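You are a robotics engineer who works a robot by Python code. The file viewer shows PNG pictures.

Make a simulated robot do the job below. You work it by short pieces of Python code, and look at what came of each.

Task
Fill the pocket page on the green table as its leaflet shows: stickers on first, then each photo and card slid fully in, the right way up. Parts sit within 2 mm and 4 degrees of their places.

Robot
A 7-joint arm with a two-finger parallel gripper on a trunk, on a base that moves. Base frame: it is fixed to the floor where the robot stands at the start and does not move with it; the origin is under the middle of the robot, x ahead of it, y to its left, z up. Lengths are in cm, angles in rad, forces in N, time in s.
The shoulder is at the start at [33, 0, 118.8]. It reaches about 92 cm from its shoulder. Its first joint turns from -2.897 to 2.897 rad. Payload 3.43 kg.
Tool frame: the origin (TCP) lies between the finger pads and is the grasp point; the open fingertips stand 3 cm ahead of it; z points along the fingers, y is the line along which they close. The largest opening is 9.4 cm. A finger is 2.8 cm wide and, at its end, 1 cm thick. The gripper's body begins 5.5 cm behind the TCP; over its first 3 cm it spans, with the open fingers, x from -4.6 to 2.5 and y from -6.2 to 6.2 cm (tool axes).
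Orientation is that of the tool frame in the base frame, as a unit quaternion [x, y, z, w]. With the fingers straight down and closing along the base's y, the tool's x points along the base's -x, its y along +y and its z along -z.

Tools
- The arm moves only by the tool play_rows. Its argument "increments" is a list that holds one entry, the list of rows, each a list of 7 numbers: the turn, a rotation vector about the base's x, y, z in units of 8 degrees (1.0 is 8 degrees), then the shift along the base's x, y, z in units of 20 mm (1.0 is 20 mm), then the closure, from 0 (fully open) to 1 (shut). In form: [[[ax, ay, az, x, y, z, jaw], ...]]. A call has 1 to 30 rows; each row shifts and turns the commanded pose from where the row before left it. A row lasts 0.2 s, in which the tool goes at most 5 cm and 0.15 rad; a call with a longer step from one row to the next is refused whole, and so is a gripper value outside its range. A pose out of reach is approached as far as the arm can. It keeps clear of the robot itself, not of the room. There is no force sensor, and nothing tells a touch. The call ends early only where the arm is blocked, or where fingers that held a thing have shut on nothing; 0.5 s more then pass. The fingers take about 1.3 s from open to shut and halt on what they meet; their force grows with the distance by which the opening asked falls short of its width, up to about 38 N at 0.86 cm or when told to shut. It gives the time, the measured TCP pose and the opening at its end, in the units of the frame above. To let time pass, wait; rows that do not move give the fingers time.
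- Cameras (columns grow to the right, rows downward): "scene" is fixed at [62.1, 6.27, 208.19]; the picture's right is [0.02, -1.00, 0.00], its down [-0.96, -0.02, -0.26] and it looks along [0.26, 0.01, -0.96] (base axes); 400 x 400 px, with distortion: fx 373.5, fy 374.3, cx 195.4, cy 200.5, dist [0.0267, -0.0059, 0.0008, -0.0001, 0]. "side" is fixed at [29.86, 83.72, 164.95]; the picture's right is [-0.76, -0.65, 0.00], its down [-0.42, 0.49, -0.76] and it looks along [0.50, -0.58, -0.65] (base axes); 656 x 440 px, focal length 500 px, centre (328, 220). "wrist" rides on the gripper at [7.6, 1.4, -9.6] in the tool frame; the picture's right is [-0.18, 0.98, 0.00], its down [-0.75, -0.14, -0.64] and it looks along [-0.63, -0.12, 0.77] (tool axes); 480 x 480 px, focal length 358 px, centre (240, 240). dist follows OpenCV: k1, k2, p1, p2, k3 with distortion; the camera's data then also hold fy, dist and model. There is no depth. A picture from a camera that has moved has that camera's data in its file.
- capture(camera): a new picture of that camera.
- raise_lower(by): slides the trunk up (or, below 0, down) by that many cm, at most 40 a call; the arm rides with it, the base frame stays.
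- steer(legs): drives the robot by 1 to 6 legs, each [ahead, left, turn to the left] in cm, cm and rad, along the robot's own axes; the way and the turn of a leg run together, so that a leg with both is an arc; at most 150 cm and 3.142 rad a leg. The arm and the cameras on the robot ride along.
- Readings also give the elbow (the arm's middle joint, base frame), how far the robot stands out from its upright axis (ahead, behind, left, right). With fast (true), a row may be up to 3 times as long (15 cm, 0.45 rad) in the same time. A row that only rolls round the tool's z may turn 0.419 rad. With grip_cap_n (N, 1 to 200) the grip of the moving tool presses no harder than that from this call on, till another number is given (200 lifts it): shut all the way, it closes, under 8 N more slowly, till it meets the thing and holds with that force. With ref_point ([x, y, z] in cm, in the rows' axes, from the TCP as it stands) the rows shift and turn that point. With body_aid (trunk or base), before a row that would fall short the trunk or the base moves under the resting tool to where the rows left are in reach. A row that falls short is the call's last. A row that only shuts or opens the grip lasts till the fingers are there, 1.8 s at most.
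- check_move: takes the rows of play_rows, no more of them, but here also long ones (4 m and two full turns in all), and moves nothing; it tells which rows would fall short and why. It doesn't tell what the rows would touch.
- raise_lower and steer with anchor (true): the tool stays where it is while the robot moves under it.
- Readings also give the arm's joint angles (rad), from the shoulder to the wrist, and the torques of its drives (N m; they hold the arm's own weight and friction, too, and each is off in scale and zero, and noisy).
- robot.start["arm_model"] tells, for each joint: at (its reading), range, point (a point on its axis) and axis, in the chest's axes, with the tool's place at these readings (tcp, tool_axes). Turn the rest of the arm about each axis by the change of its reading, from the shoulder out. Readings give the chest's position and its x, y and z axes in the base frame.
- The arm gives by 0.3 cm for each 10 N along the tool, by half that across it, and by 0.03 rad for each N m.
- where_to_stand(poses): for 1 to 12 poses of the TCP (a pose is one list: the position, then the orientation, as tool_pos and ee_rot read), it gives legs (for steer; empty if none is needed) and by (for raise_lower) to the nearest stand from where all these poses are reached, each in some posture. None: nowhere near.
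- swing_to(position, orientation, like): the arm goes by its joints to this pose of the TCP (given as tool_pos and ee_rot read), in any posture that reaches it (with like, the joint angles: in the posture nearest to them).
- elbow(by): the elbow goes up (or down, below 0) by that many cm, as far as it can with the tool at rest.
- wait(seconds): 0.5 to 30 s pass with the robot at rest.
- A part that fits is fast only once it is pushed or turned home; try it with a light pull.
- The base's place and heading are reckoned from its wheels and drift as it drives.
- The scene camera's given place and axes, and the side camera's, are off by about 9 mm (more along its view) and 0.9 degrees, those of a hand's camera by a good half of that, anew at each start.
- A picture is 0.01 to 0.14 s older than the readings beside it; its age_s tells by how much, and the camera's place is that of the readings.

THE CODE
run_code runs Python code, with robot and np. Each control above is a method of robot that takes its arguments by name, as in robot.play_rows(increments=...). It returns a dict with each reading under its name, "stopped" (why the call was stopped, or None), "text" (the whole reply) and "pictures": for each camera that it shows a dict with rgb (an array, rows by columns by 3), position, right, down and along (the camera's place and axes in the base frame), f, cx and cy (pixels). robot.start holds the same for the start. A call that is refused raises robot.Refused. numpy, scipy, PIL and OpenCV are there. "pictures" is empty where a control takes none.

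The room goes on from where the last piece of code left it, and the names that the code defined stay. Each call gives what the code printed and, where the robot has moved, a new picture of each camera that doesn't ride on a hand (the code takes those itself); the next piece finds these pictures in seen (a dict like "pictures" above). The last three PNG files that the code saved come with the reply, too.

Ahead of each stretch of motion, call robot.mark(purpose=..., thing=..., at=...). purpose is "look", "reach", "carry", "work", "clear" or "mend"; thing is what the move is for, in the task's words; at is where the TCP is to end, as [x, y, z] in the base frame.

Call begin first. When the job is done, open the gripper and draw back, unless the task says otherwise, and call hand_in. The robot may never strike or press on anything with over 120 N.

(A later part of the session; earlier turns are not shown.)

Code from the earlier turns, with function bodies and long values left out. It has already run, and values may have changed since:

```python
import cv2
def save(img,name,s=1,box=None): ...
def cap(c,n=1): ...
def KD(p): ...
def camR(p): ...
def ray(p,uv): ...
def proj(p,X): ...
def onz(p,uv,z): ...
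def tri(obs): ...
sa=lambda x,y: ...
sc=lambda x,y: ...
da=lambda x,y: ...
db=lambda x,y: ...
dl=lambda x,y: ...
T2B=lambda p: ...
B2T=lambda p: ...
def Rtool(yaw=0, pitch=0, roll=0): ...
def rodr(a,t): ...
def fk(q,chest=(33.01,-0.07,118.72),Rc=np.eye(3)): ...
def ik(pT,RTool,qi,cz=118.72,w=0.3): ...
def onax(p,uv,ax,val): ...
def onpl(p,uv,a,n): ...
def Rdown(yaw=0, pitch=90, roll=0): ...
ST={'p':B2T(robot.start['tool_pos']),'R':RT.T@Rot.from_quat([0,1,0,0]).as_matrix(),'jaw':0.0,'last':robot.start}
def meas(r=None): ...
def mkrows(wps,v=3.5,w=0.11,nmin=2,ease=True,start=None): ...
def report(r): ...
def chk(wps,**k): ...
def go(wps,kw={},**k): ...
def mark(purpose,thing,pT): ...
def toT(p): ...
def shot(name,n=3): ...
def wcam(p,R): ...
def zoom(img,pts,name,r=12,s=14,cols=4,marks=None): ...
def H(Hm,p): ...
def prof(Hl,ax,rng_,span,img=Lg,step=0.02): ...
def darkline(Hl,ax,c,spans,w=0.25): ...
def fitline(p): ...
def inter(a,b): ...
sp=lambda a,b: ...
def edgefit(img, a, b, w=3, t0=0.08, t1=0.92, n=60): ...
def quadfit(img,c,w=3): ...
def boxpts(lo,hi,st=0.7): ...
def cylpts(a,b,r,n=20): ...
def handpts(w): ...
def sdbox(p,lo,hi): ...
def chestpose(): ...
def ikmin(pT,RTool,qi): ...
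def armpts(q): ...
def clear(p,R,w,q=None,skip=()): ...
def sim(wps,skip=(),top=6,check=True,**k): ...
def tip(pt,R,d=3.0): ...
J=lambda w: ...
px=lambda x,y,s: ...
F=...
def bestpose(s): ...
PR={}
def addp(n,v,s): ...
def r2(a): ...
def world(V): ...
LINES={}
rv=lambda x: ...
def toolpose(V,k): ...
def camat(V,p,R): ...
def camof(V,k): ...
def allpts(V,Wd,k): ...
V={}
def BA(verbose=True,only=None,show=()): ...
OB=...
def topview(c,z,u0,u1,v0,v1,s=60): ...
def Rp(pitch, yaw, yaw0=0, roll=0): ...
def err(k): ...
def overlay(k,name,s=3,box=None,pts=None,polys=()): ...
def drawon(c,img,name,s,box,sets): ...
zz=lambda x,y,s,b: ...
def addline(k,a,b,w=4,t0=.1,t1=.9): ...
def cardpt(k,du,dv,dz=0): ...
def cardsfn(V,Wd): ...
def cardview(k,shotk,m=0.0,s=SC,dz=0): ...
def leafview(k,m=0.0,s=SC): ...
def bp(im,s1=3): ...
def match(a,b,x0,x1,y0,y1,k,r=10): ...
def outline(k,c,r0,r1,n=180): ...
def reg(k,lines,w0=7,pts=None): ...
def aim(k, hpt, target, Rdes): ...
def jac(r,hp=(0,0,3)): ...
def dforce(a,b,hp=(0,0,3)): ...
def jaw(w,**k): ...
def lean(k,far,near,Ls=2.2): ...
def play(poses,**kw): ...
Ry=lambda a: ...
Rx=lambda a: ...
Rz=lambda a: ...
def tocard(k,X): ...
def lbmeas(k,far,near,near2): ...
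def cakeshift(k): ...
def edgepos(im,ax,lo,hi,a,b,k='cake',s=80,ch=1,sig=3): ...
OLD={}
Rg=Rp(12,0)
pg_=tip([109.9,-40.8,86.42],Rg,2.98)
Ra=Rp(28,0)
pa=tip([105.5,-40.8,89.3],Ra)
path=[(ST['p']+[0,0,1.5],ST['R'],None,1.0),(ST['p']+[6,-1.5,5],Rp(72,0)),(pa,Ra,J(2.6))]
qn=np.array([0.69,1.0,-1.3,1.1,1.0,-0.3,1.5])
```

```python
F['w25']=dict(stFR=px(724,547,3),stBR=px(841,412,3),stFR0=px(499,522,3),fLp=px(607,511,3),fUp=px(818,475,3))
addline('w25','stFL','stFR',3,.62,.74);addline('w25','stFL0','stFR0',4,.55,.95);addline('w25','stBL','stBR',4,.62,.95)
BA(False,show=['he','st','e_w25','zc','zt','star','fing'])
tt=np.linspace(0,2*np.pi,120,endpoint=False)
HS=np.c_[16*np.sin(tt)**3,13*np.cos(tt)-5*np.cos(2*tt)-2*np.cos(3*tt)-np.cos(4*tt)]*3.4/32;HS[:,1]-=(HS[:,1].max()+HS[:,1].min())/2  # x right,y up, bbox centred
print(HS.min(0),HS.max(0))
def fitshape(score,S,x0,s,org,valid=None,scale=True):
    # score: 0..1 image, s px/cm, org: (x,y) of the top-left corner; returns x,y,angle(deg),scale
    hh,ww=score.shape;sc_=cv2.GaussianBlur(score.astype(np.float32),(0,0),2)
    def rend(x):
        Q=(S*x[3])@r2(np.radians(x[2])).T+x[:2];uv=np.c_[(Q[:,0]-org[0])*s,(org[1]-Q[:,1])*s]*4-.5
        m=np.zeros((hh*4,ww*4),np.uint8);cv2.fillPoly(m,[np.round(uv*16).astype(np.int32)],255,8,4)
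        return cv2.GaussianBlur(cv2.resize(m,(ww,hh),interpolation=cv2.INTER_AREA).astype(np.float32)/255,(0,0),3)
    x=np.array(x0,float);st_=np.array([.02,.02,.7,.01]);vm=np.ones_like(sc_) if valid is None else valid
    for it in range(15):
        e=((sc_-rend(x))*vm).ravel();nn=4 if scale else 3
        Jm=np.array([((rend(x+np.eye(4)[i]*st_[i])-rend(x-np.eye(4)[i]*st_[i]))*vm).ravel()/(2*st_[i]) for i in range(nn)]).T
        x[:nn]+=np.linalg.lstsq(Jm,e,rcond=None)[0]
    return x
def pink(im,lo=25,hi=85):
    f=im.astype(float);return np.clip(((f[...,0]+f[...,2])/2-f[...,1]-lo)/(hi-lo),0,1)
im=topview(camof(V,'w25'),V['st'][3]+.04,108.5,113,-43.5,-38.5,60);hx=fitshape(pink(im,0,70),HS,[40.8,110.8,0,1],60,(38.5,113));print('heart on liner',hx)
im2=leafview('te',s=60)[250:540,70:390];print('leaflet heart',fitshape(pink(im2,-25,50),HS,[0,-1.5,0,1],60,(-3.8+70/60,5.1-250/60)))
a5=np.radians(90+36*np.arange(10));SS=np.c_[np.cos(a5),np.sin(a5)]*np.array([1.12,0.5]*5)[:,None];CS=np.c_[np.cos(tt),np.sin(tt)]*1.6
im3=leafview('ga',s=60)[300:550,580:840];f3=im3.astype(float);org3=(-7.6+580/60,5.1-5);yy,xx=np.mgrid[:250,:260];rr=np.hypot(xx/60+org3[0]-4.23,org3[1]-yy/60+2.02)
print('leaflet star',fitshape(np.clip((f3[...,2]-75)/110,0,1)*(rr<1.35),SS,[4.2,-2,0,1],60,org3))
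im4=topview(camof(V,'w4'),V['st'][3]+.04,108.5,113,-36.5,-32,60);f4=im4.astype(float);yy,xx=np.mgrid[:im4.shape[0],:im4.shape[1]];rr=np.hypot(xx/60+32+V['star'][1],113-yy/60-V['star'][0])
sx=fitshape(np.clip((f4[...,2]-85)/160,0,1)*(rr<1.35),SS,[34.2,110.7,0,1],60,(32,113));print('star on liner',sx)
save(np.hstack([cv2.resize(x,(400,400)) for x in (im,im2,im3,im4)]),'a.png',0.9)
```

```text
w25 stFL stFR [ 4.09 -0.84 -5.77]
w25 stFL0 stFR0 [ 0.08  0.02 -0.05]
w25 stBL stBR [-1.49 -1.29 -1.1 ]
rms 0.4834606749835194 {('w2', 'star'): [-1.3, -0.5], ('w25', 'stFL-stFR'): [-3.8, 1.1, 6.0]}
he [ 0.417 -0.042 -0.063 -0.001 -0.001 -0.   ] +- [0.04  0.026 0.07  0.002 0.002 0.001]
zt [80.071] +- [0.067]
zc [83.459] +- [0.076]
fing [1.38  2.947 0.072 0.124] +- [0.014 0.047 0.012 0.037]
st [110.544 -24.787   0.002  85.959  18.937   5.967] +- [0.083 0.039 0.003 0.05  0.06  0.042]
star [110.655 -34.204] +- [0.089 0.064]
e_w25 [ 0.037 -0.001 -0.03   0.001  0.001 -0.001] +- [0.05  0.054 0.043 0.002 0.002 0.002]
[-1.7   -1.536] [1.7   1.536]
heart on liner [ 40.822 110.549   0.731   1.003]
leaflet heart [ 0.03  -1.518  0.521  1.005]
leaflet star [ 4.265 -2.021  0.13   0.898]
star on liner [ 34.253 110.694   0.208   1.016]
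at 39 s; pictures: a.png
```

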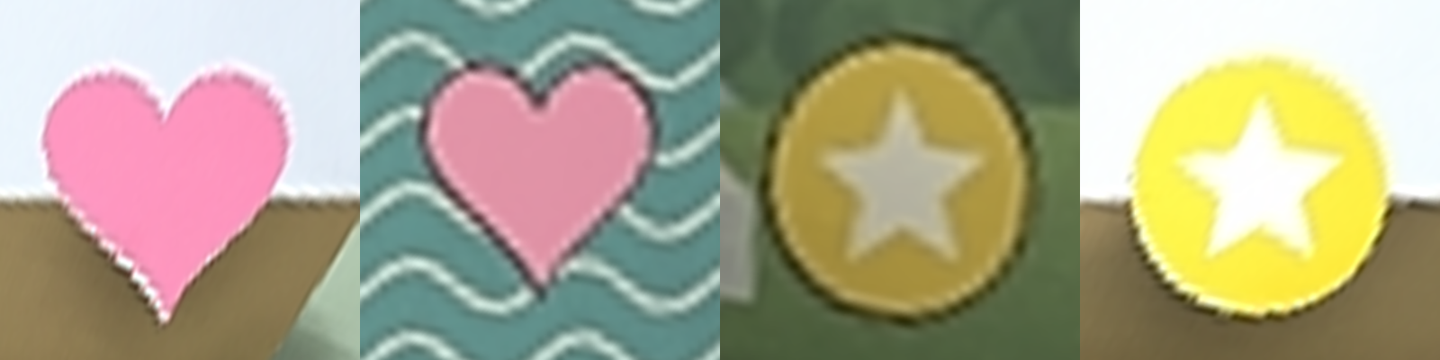

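```python
LINES['w25'].pop(('stFL','stFR'));addline('w25','stFL','stFR',3,.72,.83);BA(False,show=['e_w25'])
im=topview(camof(V,'w25'),V['st'][3]+.04,108.5,113,-43.5,-38.5,60);hx=fitshape(pink(im,0,70),HS,[40.8,110.6,0,1],60,(38.5,113));print('heart on liner',hx)
Rg=Rp(13,0);pg_=tip([109.85,-hx[0],86.44],Rg,2.98);e0=np.array([0.15,0.08,-0.05])
r=go([(pg_-e0-2*Rg[:,2],Rp(16,0)),(pg_-e0,Rg,None,1.0)],v=2,w=0.08)
s=shot('w26',3);overlay('w26','a.png',3);print(toolpose(V,'w26')[0]-pg_)
print({k:round(float(v),2) for k,v in clear(*toolpose(V,'w26'),2.6,np.array(r['joint angles'])).items() if v<3})
```

```text
w25 stFL stFR [ 1.09  0.45 -0.19]
rms 0.30935239610336834 {('w2', 'star'): [-1.4, -0.5]}
e_w25 [ 0.038 -0.002 -0.051  0.     0.    -0.   ] +- [0.05  0.054 0.042 0.002 0.002 0.002]
heart on liner [ 40.812 110.534   0.718   1.003]
t 41.2 stopped None meas [106.973 -40.846  87.23 ] err [0.177 0.046 0.07 ] rot err deg [0.072 0.028 0.122] w 2.65
   q [0.613, 1.044, -1.454, 0.838, 0.831, 0.04, 1.836] tau [0.89, 23.0, 5.43, 1.49, -0.83, 1.04, -0.11] chest [32.98, -0.09, 118.73] base [0.0, 0.2, 0.002]
[ 0.099 -0.077  0.124]
{('fup', 'stblock'): 1.88, ('flo', 'stblock'): 0.87, ('wrist', 'cake'): 1.98, ('fore', 'cake'): 2.87}
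at 41 s; pictures: scene, side, a.png
```

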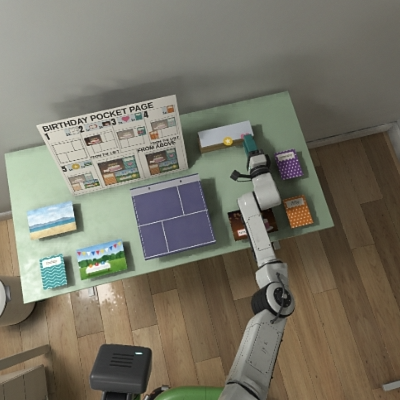

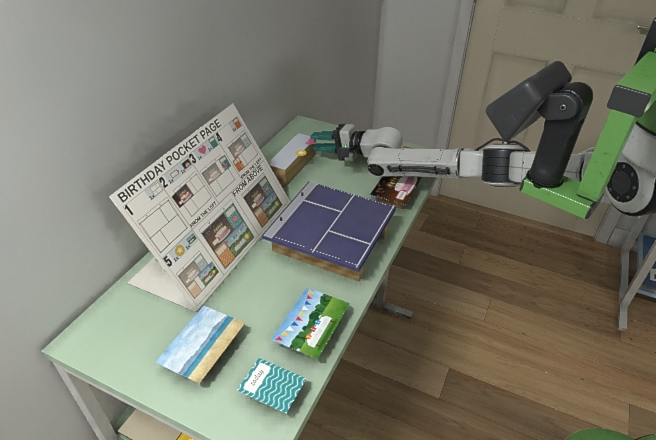

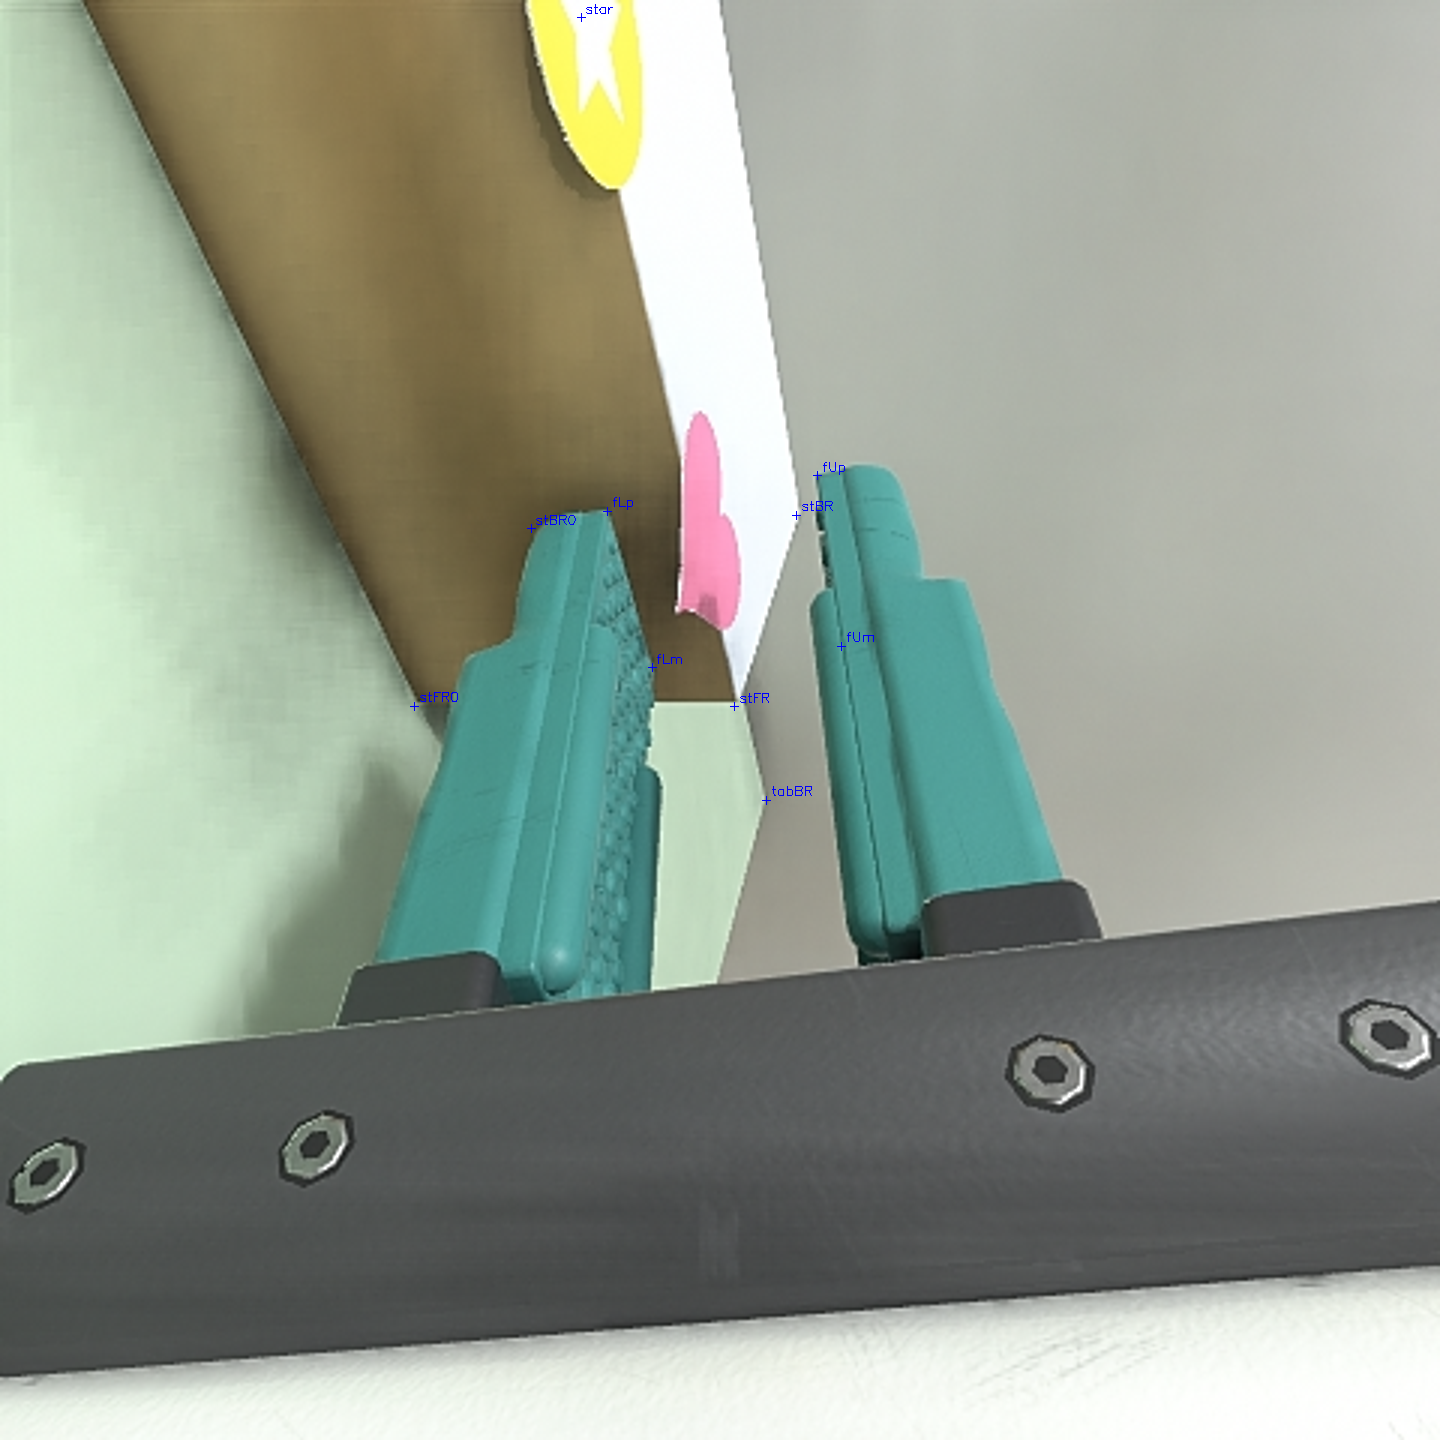

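```python
STL=[('stFL','stFR',.62,.74),('stFL0','stFR0',.5,.95),('stBL','stBR',.6,.95)]
p,R=reg('w26',STL,3,dict(stFR=px(739,702,3),stBR=px(799,512,3),stFR0=px(417,703,3)))
print(p-pg_,(np.array([112.07,-40.8,86.0])-p)@R)
d=pg_-p;d[1]=0
r=play([(ST['p']+d*0.8,ST['R'],1.0)]+[(ST['p']+d*0.8,ST['R'],1.0)]*4)
s=shot('w27',3);p,R=reg('w27',STL,5);print(p-pg_,dforce('w26','w27'))
HW=np.c_[hx[1]+HS[:,1],-hx[0]-HS[:,0],np.full(len(HS),86.0)]
ft=(np.array([hx[1]+1.536,-hx[0],86.0])-p)@R;print(ft)
def inhand(S,ft,ang=0): # outline in the tool frame from its far-edge point
    Q=(S-[0,S[:,1].max()])@r2(np.radians(ang)).T;return np.c_[ft[0]-Q[:,0],np.full(len(S),0.02),ft[2]+Q[:,1]]
overlay('w27','a.png',12,(200,120,280,220),pts={},polys=[inhand(HS,ft)@R.T+p]);save(s['s'],'b.png',10,(200,110,300,200))
```

```text
rms 0.2637355768930903 {}
rms 0.5907099774157029 {('w26', 'stFL-stFR'): [-1.8, -0.3, 1.3]}
e_w26 [-0.017 -0.052 -0.081 -0.001 -0.001 -0.   ] +- [0.027 0.031 0.017 0.001 0.002 0.002]
[ 0.082 -0.13   0.043] [0.131 0.009 5.172]
t 43.6 stopped None meas [106.795 -40.891  87.07 ] err [ 0.064  0.001 -0.056] rot err deg [ 0.127 -0.043  0.165] w 0.0
   q [0.618, 1.04, -1.45, 0.845, 0.826, 0.035, 1.834] tau [0.16, 22.54, 5.77, 1.43, -0.9, 1.0, -0.05] chest [32.98, -0.08, 118.73] base [0.0, 0.2, 0.002]
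rms 1.0281132476139139 {('w27', 'stFL-stFR'): [-2.7, -0.9, 1.0]}
rms 0.5013564154093098 {('w27', 'stFL-stFR'): [-1.3, -0.4, 0.5]}
e_w27 [ 0.025  0.    -0.037 -0.002 -0.002  0.   ] +- [0.031 0.07  0.02  0.002 0.002 0.002]
[-0.022 -0.095 -0.06 ] [-1.909  0.062  0.617]
[0.079 0.128 5.25 ]
at 44 s; pictures: scene, side, a.png, b.png
```

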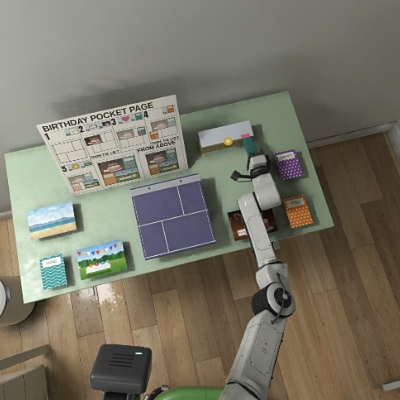

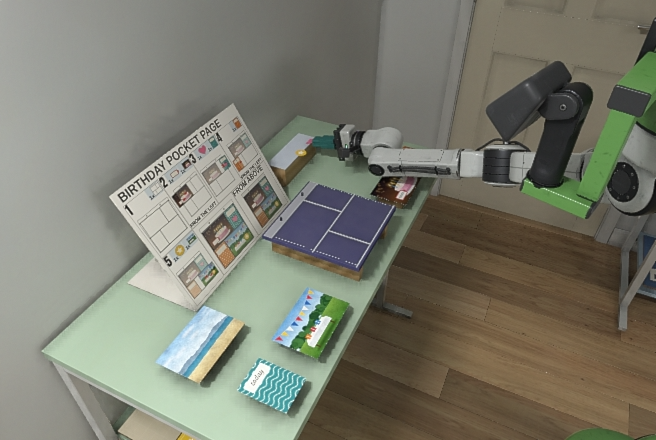

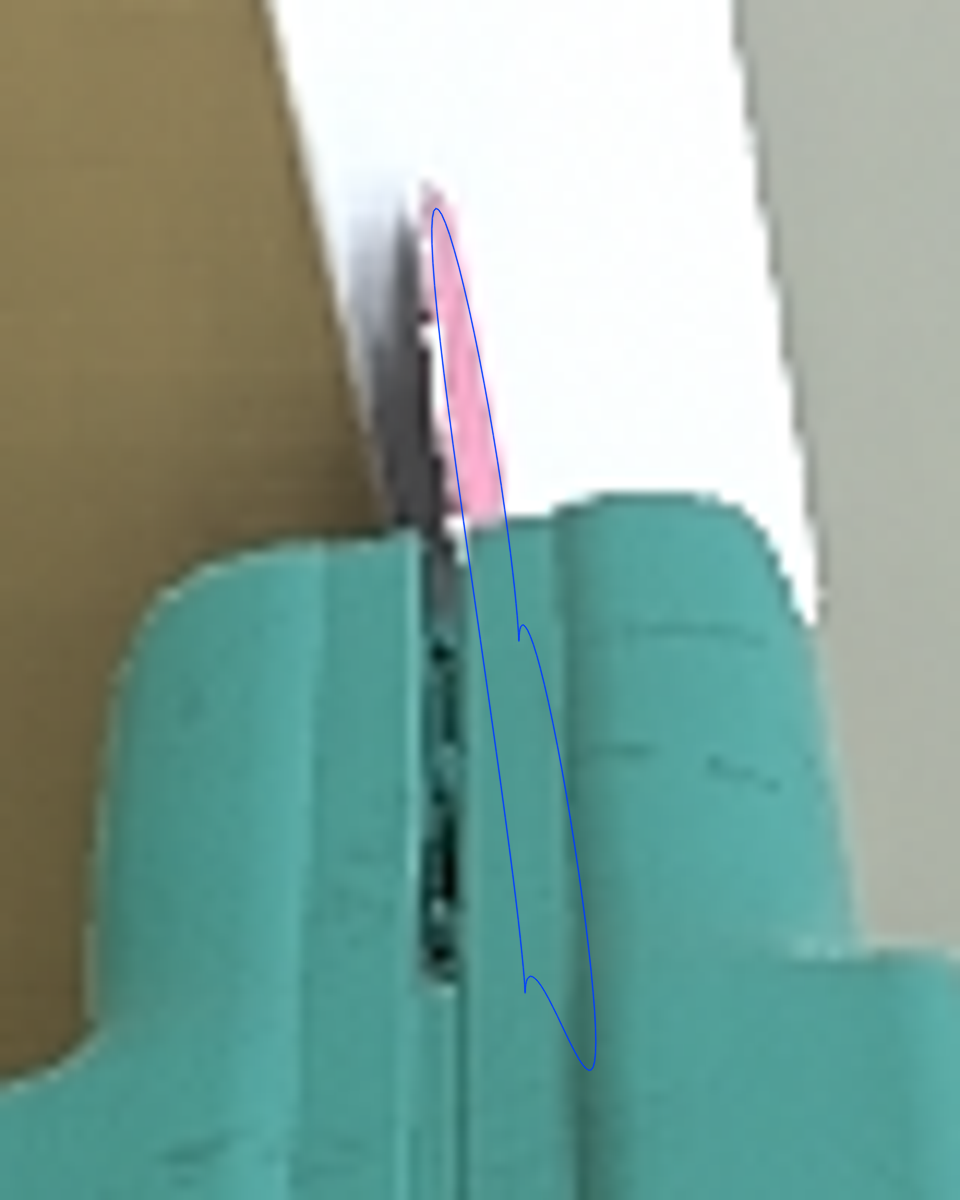

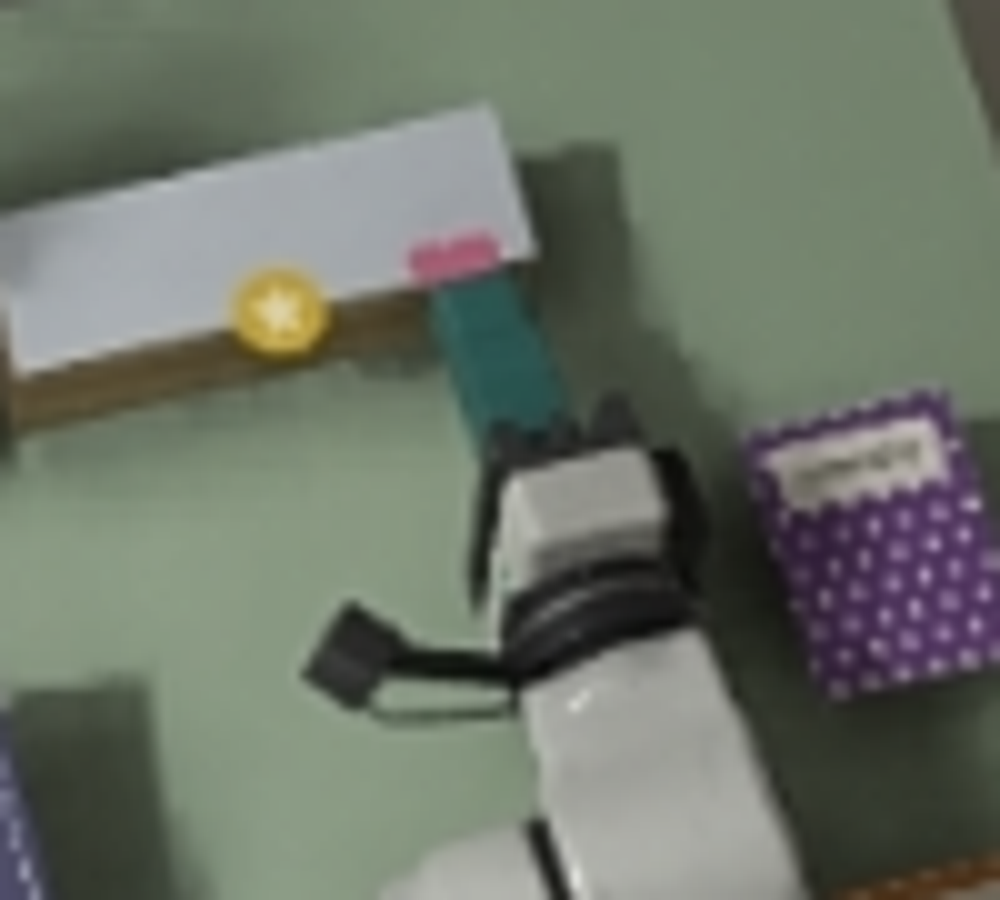

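```python
hfoot=np.array([0.15,0,5.33]);foot=cardpt('te',-1.535+1.536,0,0.03);Rpl=Rp(60,0,np.degrees(V['te'][2]));ppl=foot-Rpl@hfoot
path=[(ST['p']+[0,0,0.8],Rg,None,0.6),(ST['p']+[-3,0.5,4.5],Rp(19,0),None,2.2),([88,-15,96],Rp(48,0)),(ppl+[0.5,-6,5],Rp(59,0)),(ppl+[0,0,1.3],Rpl,None,2)]
sim(path,v=4.5);Rv=Rp(93,0)
sim(path+[(tip(foot+[-1.8,0,0.3],Rv),Rv)],v=4.5)
```

```text
28 rows; end q [-0.48  0.89 -1.21  1.61  0.32 -1.84  3.  ] ik err 0.01
   [(('flo', 'stblock'), (1.01, 0)), (('fup', 'stblock'), (1.08, 0)), (('wrist', 'cake'), (2.03, 0)), (('flo', 'teal'), (2.81, 27)), (('fore', 'cake'), (2.89, 0)), (('fup', 'teal'), (3.31, 27))]
28 rows: every row is in reach
34 rows; end q [-0.59  1.   -0.94  1.24  0.84 -1.88  2.84] ik err 0.01
   [(('fup', 'teal'), (0.24, 33)), (('flo', 'teal'), (0.29, 33)), (('flo', 'stblock'), (1.01, 0)), (('fup', 'stblock'), (1.08, 0)), (('wrist', 'cake'), (2.03, 0)), (('fore', 'cake'), (2.89, 0))]
34 rows: every row is in reach
at 44 s; pictures: scene, side
```

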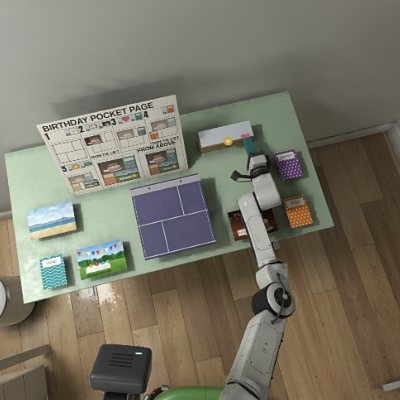

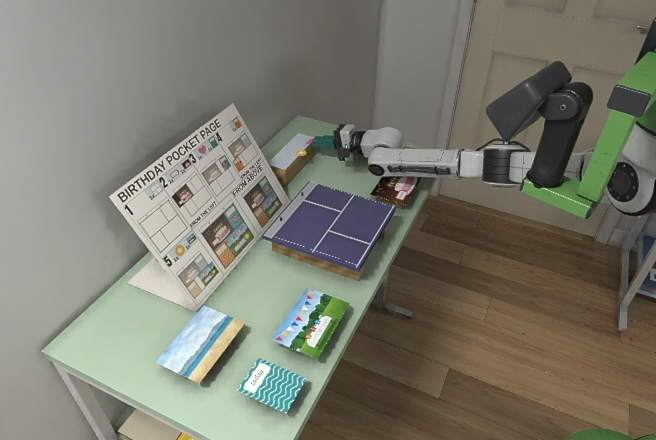

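```python
mark('carry','heart sticker',ppl)
r=go(path,v=4.5)
s=shot('w28',3);overlay('w28','a.png',3)
```

```text
t 49.6 stopped None meas [78.149 32.362 89.41 ] err [0.009 0.034 0.005] rot err deg [-0.077 -0.163 -0.017] w 0.0
   q [-0.489, 0.883, -1.196, 1.607, 0.305, -1.845, 2.993] tau [-0.57, 18.88, 6.51, 4.1, -1.37, 0.09, -0.21] chest [32.97, -0.06, 118.74] base [0.0, 0.2, 0.002]
at 50 s; pictures: scene, side, a.png
```

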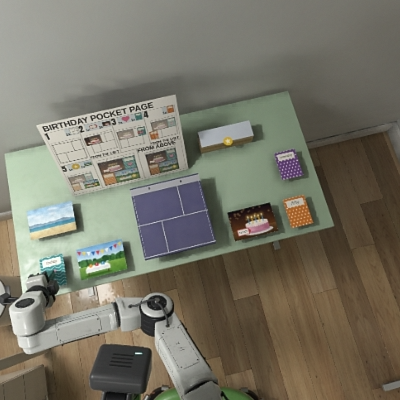

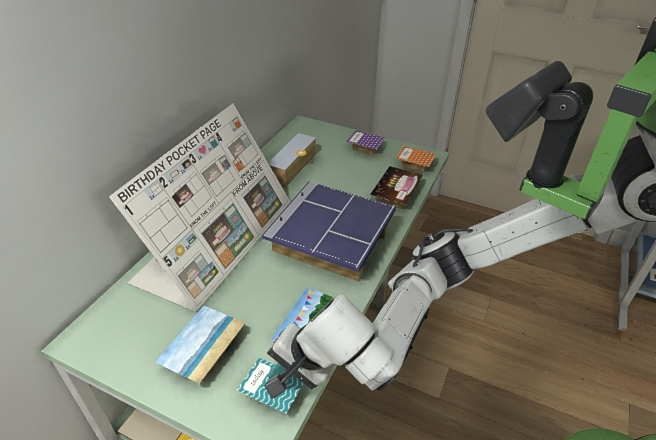

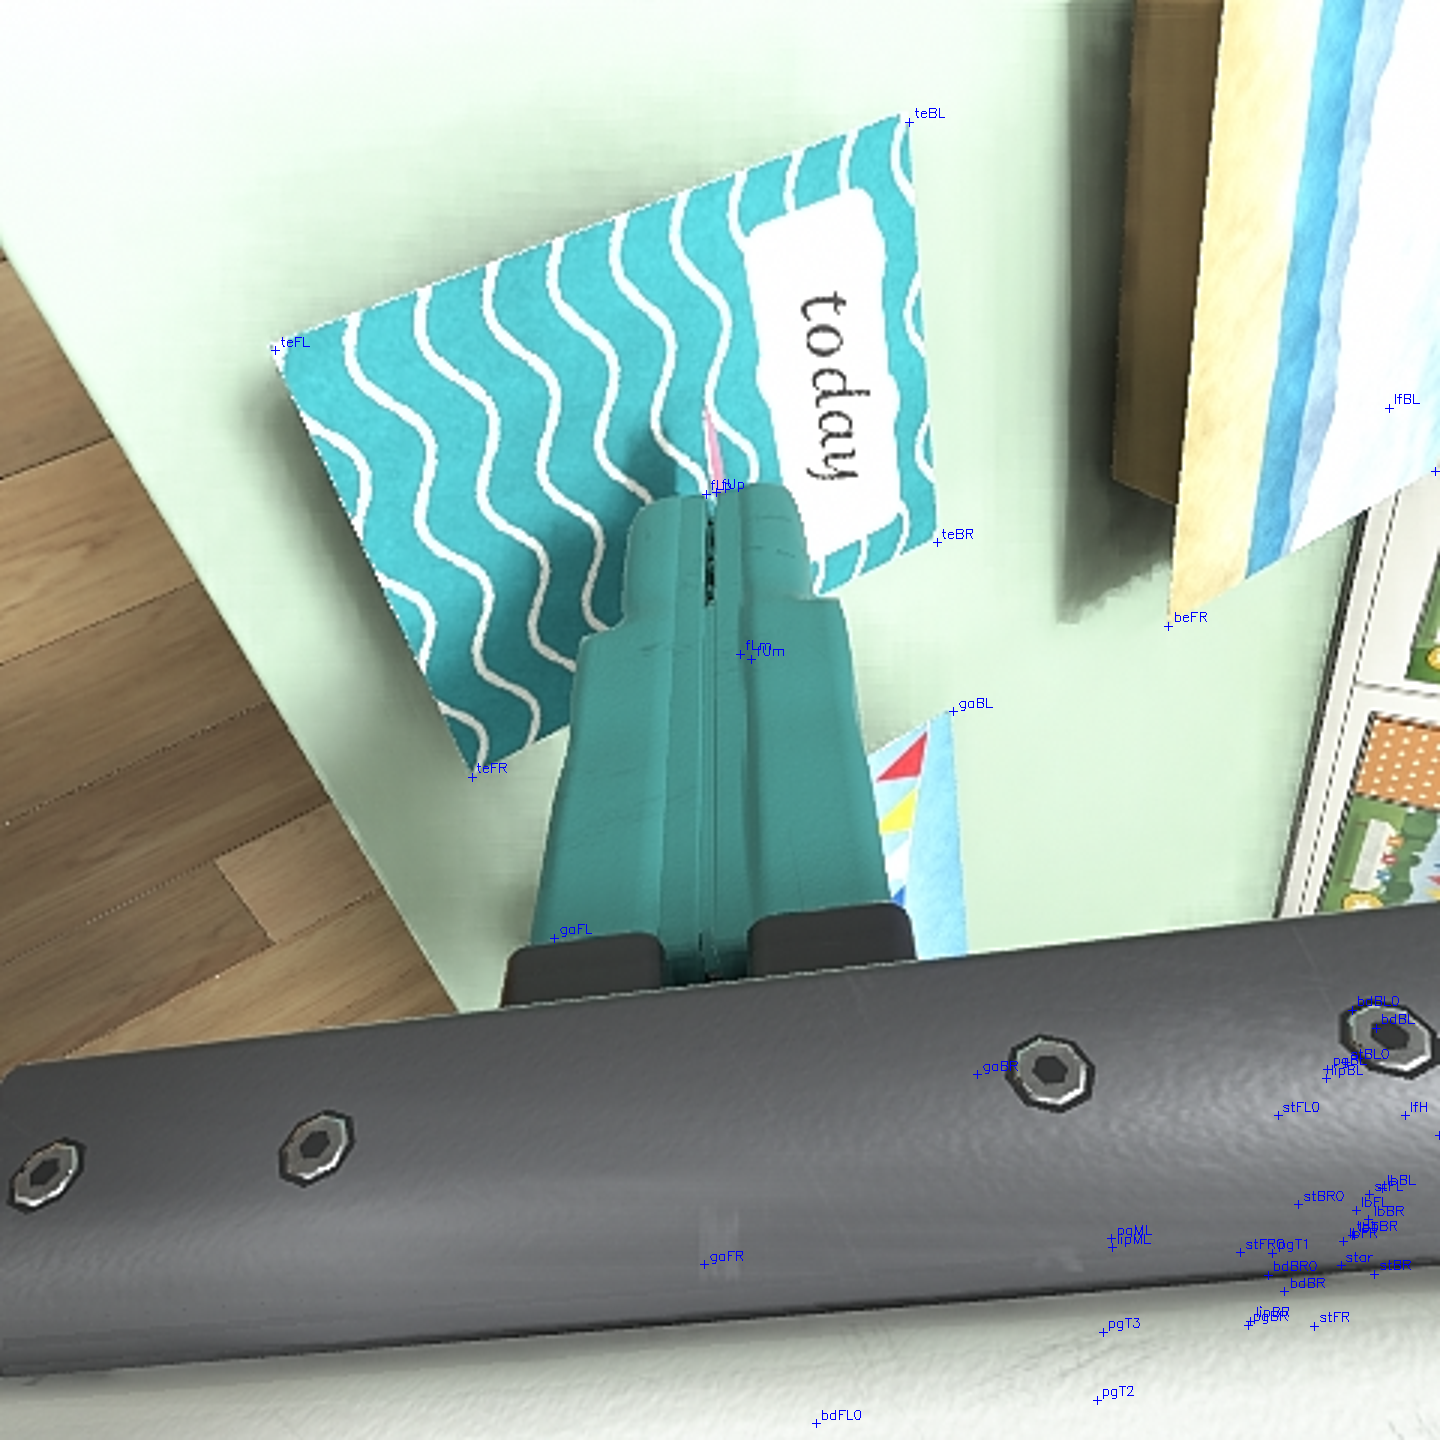

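```python
for k in ['w26','w27']: LINES[k].pop(('stFL','stFR'))
F['w28']=dict(teFL=px(272,345,3),teBL=px(908,111,3),teBR=px(938,538,3),teFR=px(474,776,3),gaBL=px(950,707,3),beFR=px(1168,621,3))
BA(False)
TEL=[('teFL','teBL'),('teBL','teBR'),('teFL','teFR'),('teFR','teBR',.03,.15)]
for l in TEL[:3]+[('gaBL','gaBR',.05,.55),('beFL','beFR',.4,.95)]: addline('w28',l[0],l[1],2.5,*l[2:])
BA(False,show=['he','te','ga','be','zc','csz','e_w28'])
a_,b2=cardview('te','w28'),leafview('te')
for reg_ in [(-3.3,2.8,0.3,2.0),(-3.3,3,-4.7,-3.2),(-3.4,-1.9,-4,1.5)]: print('te',reg_,match(bp(a_),bp(b2),*reg_,'te'))
p,R=toolpose(V,'w28');foot=cardpt('te',0,0,0.03);print(p+R@hfoot-foot)
overlay('w28','a.png',12,(200,120,280,190),pts={},polys=[inhand(HS,hfoot)@R.T+p])
c=camof(V,'w28');print('beach block',onz(c,px(1112,479,3),V['zt'][0]),world(V)['beFR'])
```

```text
rms 0.30506910891389794 {('w2', 'star'): [-1.4, -0.4]}
w28 teFL teBL [0.08 0.23 0.38]
w28 teBL teBR [0.42 0.34 0.26]
w28 teFL teFR [-1.45 -1.08 -0.71]
w28 gaBL gaBR [-0.33 -0.31 -0.3 ]
w28 beFL beFR [-1.47 -1.07 -0.67]
rms 0.31001400811662555 {('w2', 'star'): [-1.4, -0.4]}
he [ 0.424 -0.062 -0.057 -0.002 -0.002 -0.   ] +- [0.039 0.023 0.064 0.001 0.002 0.001]
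zc [83.462] +- [0.063]
te [80.808 32.521  0.002] +- [0.068 0.066 0.002]
ga [80.875 16.599  0.003] +- [0.068 0.074 0.004]
be [97.794 30.655  0.002] +- [0.086 0.078 0.004]
csz [15.212 10.146  7.633] +- [0.033 0.023 0.025]
e_w28 [ 0.005 -0.036 -0.013 -0.    -0.001 -0.001] +- [0.06  0.063 0.04  0.002 0.002 0.002]
te (-3.3, 2.8, 0.3, 2.0) [0.064 0.036 0.602]
te (-3.3, 3, -4.7, -3.2) [0.083 0.02  0.907]
te (-3.4, -1.9, -4, 1.5) [0.086 0.036 0.874]
[ 0.155 -0.072  1.296]
beach block [94.238 25.152 80.066] [92.734 23.041 83.462]
at 50 s; pictures: a.png
```

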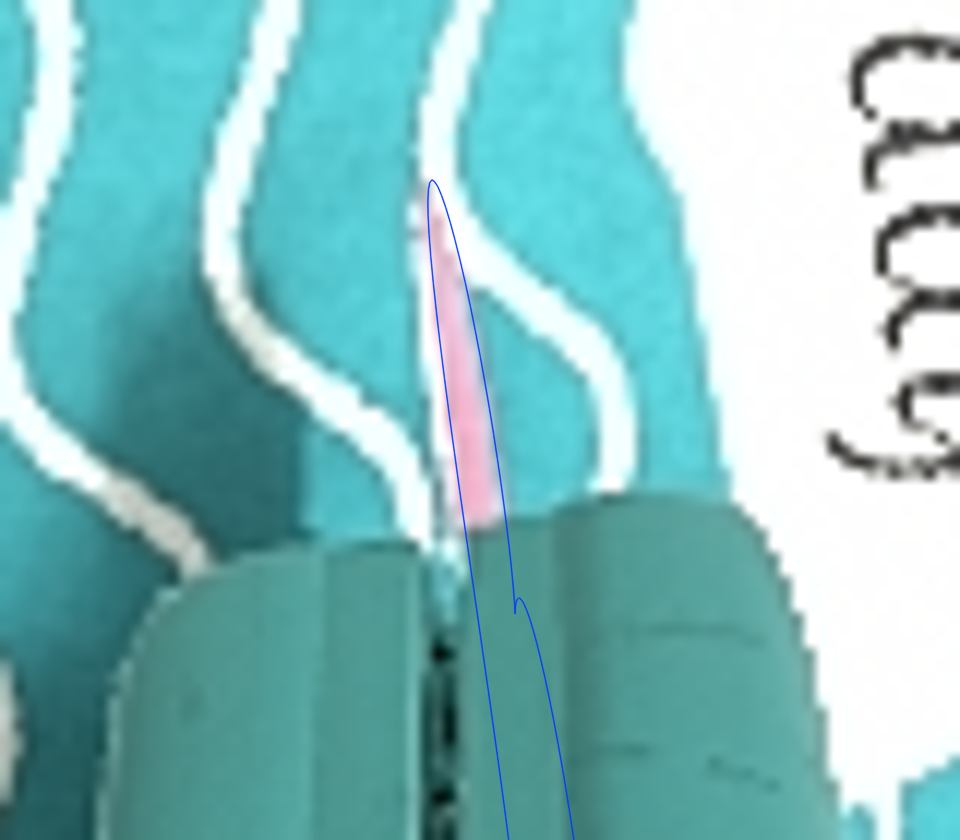

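```python
TGT=dict(te=np.array([-0.03,-1.54]),ga=np.array([4.21,-2.0]))
def shapeon(k,S,xy,ang=0,dz=.04):
    Q=S@r2(np.radians(ang)).T+xy;return np.array([cardpt(k,y,-x,dz) for x,y in Q])
HP=shapeon('te',HS,TGT['te'])
foot=cardpt('te',0.0+0.2,0.03,0.10);Rpl=Rp(60,0,np.degrees(V['te'][2]))
pc,Rc=aim('w28',hfoot,foot,Rpl)
r=go([(pc,Rc)],v=0.5)
s=shot('w29',2);p,R=reg('w29',TEL[:3]);print(p+R@hfoot-foot,dforce('w28','w29'))
overlay('w29','a.png',9,(150,100,300,230),pts={},polys=[HP])
```

```text
t 50.6 stopped None meas [78.35  32.453 88.16 ] err [ 0.149  0.051 -0.028] rot err deg [0.02  0.182 0.07 ] w 0.0
   q [-0.543, 0.806, -1.084, 1.571, 0.209, -1.827, 2.901] tau [1.05, 17.87, 5.42, 4.07, -1.37, 0.21, -0.18] chest [33.05, -0.07, 118.85] base [0.0, 0.2, 0.002]
rms 0.2756754135215435 {}
rms 0.1420487861677566 {}
e_w29 [-0.004 -0.029  0.031 -0.    -0.    -0.   ] +- [0.015 0.016 0.03  0.002 0.002 0.002]
[ 0.008  0.007 -0.039] [-1.679 -0.231  1.909]
at 51 s; pictures: scene, side, a.png
```

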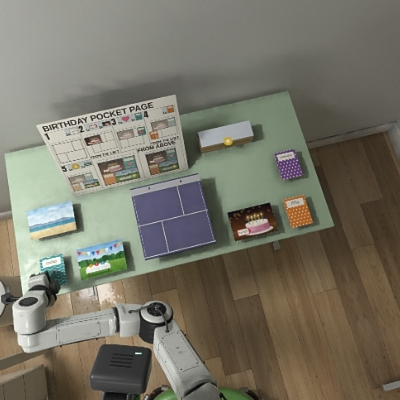

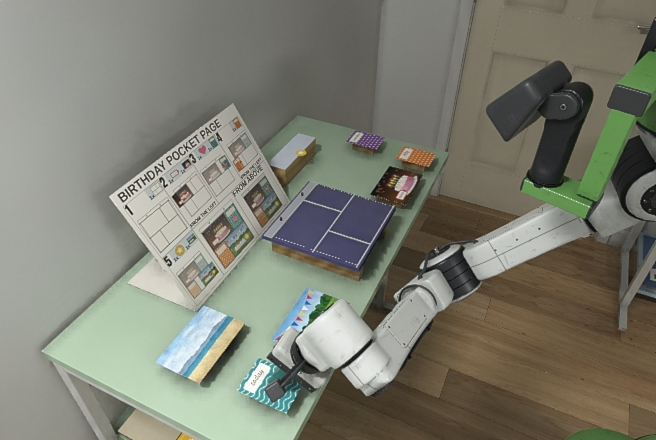

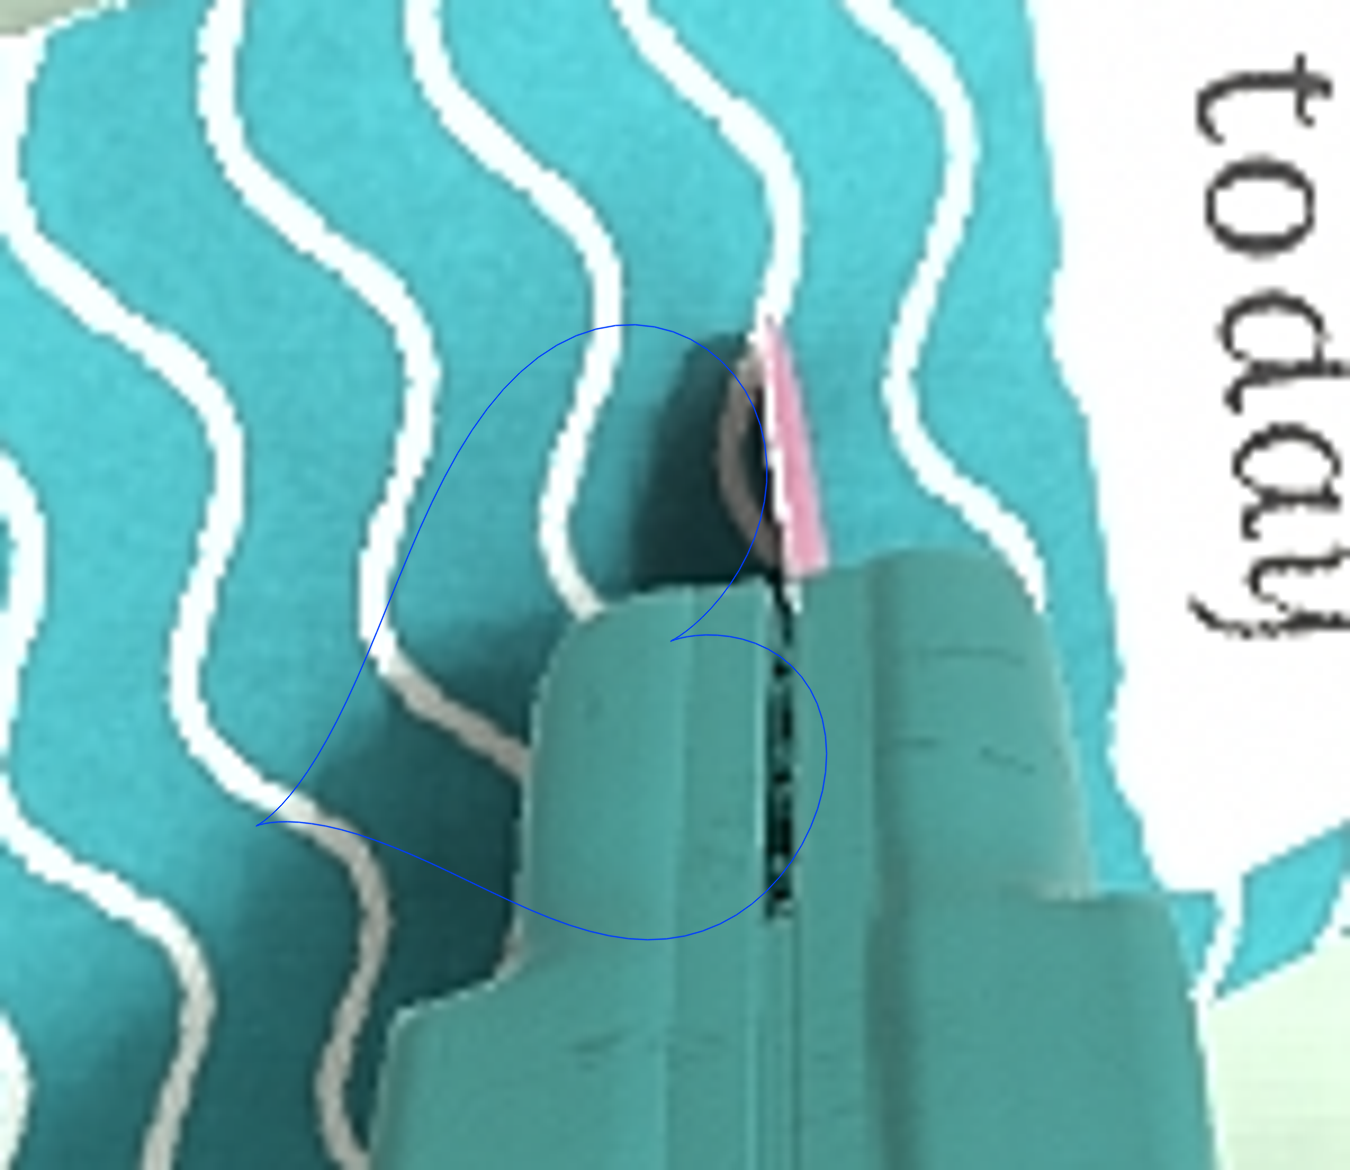

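```python
r=jaw(2.1)
s=shot('w30',2);p,R=reg('w30',TEL[:3]);print(p+R@hfoot-foot,dforce('w28','w30'))
def leanpoly(S,top,ang=0,zf=None):
    # sticker hinged at its near point 'top' with its far edge on the card
    Ls=np.ptp(S[:,1]);zf=V['zc'][0]+.05 if zf is None else zf;ph=np.arcsin(np.clip((top[2]-zf)/Ls,0,1));y=S[:,1]-S[:,1].min()
    return top+np.c_[y*np.cos(ph),-S[:,0],-y*np.sin(ph)]@Rz(ang).T
hin=np.array([0.15,-1.05,5.33-3.07]);pl=leanpoly(HS,p+R@hin);print(p+R@hin,pl[:,0].max()-HP[:,0].max())
overlay('w30','a.png',9,(150,100,300,230),pts={},polys=[HP,pl])
```

```text
t 51.4 stopped None meas [78.371 32.53  88.06 ] err [ 0.17   0.128 -0.128] rot err deg [0.02  0.182 0.07 ] w 2.1
   q [-0.543, 0.806, -1.086, 1.569, 0.209, -1.826, 2.901] tau [0.34, 18.66, 5.45, 4.8, -1.3, 0.23, -0.16] chest [33.06, -0.06, 118.84] base [0.0, 0.2, 0.002]
rms 0.19019229121273815 {}
rms 0.0998041329740708 {}
e_w30 [-0.087 -0.088 -0.026 -0.     0.001 -0.001] +- [0.015 0.016 0.03  0.002 0.002 0.002]
[ 0.01   0.016 -0.089] [-0.002 -0.489  0.271]
[78.589 32.553 85.626] 0.013630283584518565
at 51 s; pictures: scene, side, a.png
```

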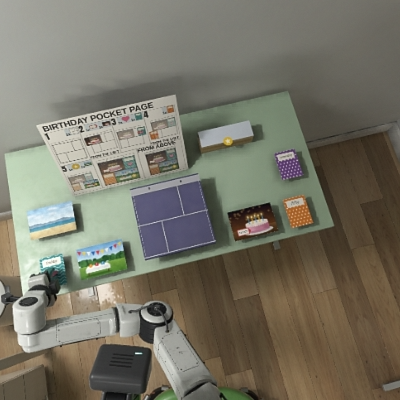

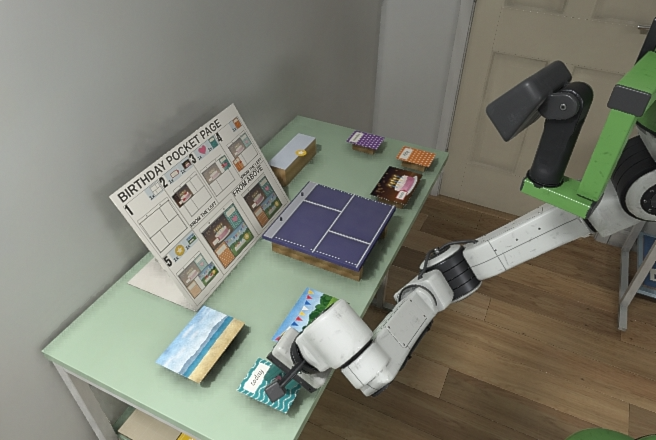

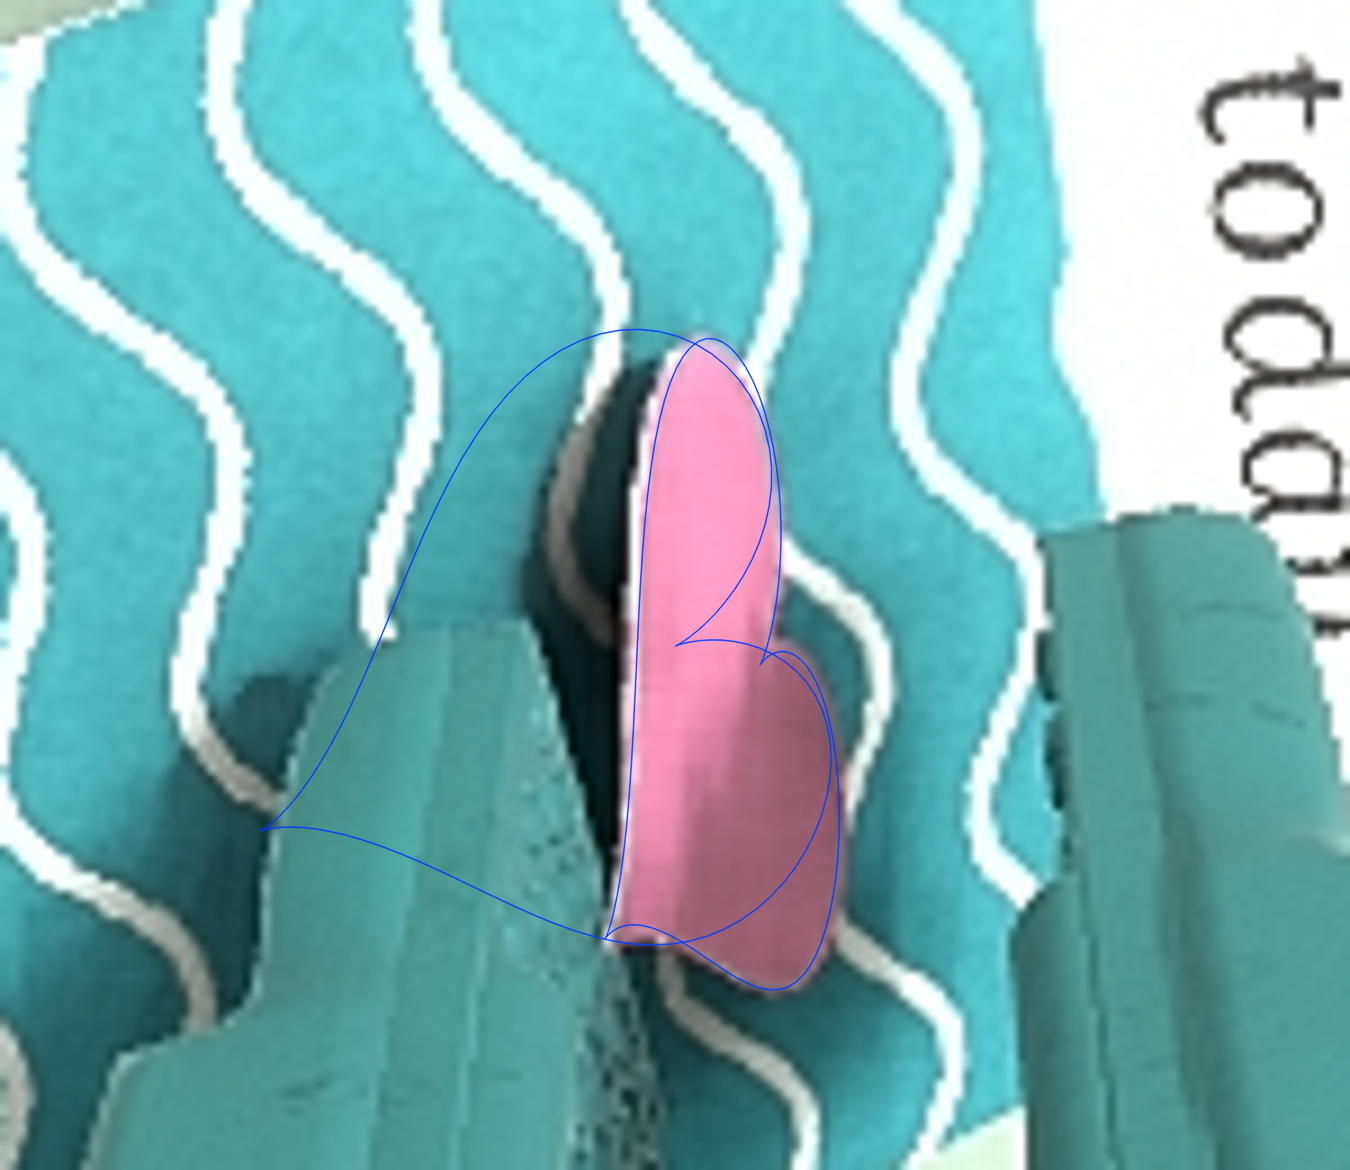

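```python
def laydown(k,hin,near,htip,dth,n=9):
    p,R=toolpose(V,k);tcn=np.array([hin[0],hin[1],2.98]);cur=p+R@tcn;tgt=near+[0,0,htip];c0=ST['p']+ST['R']@tcn;poses=[];print(cur,tgt)
    for i in range(1,n+1):
        t=i/n;a=dth*(3*t*t-2*t**3);Rn=Ry(a)@ST['R'];f=1-(1-min(1,t/0.6))**2
        poses.append((c0+(tgt-cur)*[f,f,t*(2-t)]-Rn@tcn,Rn,ST['jaw']))
    return play(poses)
near=cardpt('te',-1.54-1.536,0.03)
r=laydown('w30',hin,near+[0.08,0,0],0.58,30)
s=shot('w31',3);p,R=reg('w31',TEL[:3],10);print(p+R@hin-near,dforce('w30','w31'))
pl=leanpoly(HS,p+R@hin);print(pl[:,0].max()-HP[:,0].max())
overlay('w31','a.png',9,(150,100,300,230),pts={},polys=[HP,pl])
```

```text
[78.944 32.555 84.999] [77.812 32.545 84.042]
t 53.5 stopped None meas [78.876 32.331 87.05 ] err [ 0.178 -0.061 -0.049] rot err deg [ 0.223 -0.156  0.073] w 2.1
   q [-0.675, 0.909, -0.754, 1.279, 0.623, -1.95, 2.761] tau [-0.05, 22.52, 3.39, 5.3, -0.84, -0.01, -0.16] chest [33.06, -0.06, 118.84] base [0.0, 0.2, 0.002]
rms 0.46801795496410553 {}
rms 0.08312105796493152 {}
e_w31 [-0.04   0.052 -0.01   0.     0.    -0.001] +- [0.014 0.013 0.022 0.002 0.002 0.002]
[0.094 0.01  1.377] [ 3.115 -0.091 -4.762]
-0.2088384040636413
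at 53 s; pictures: scene, side, a.png
```

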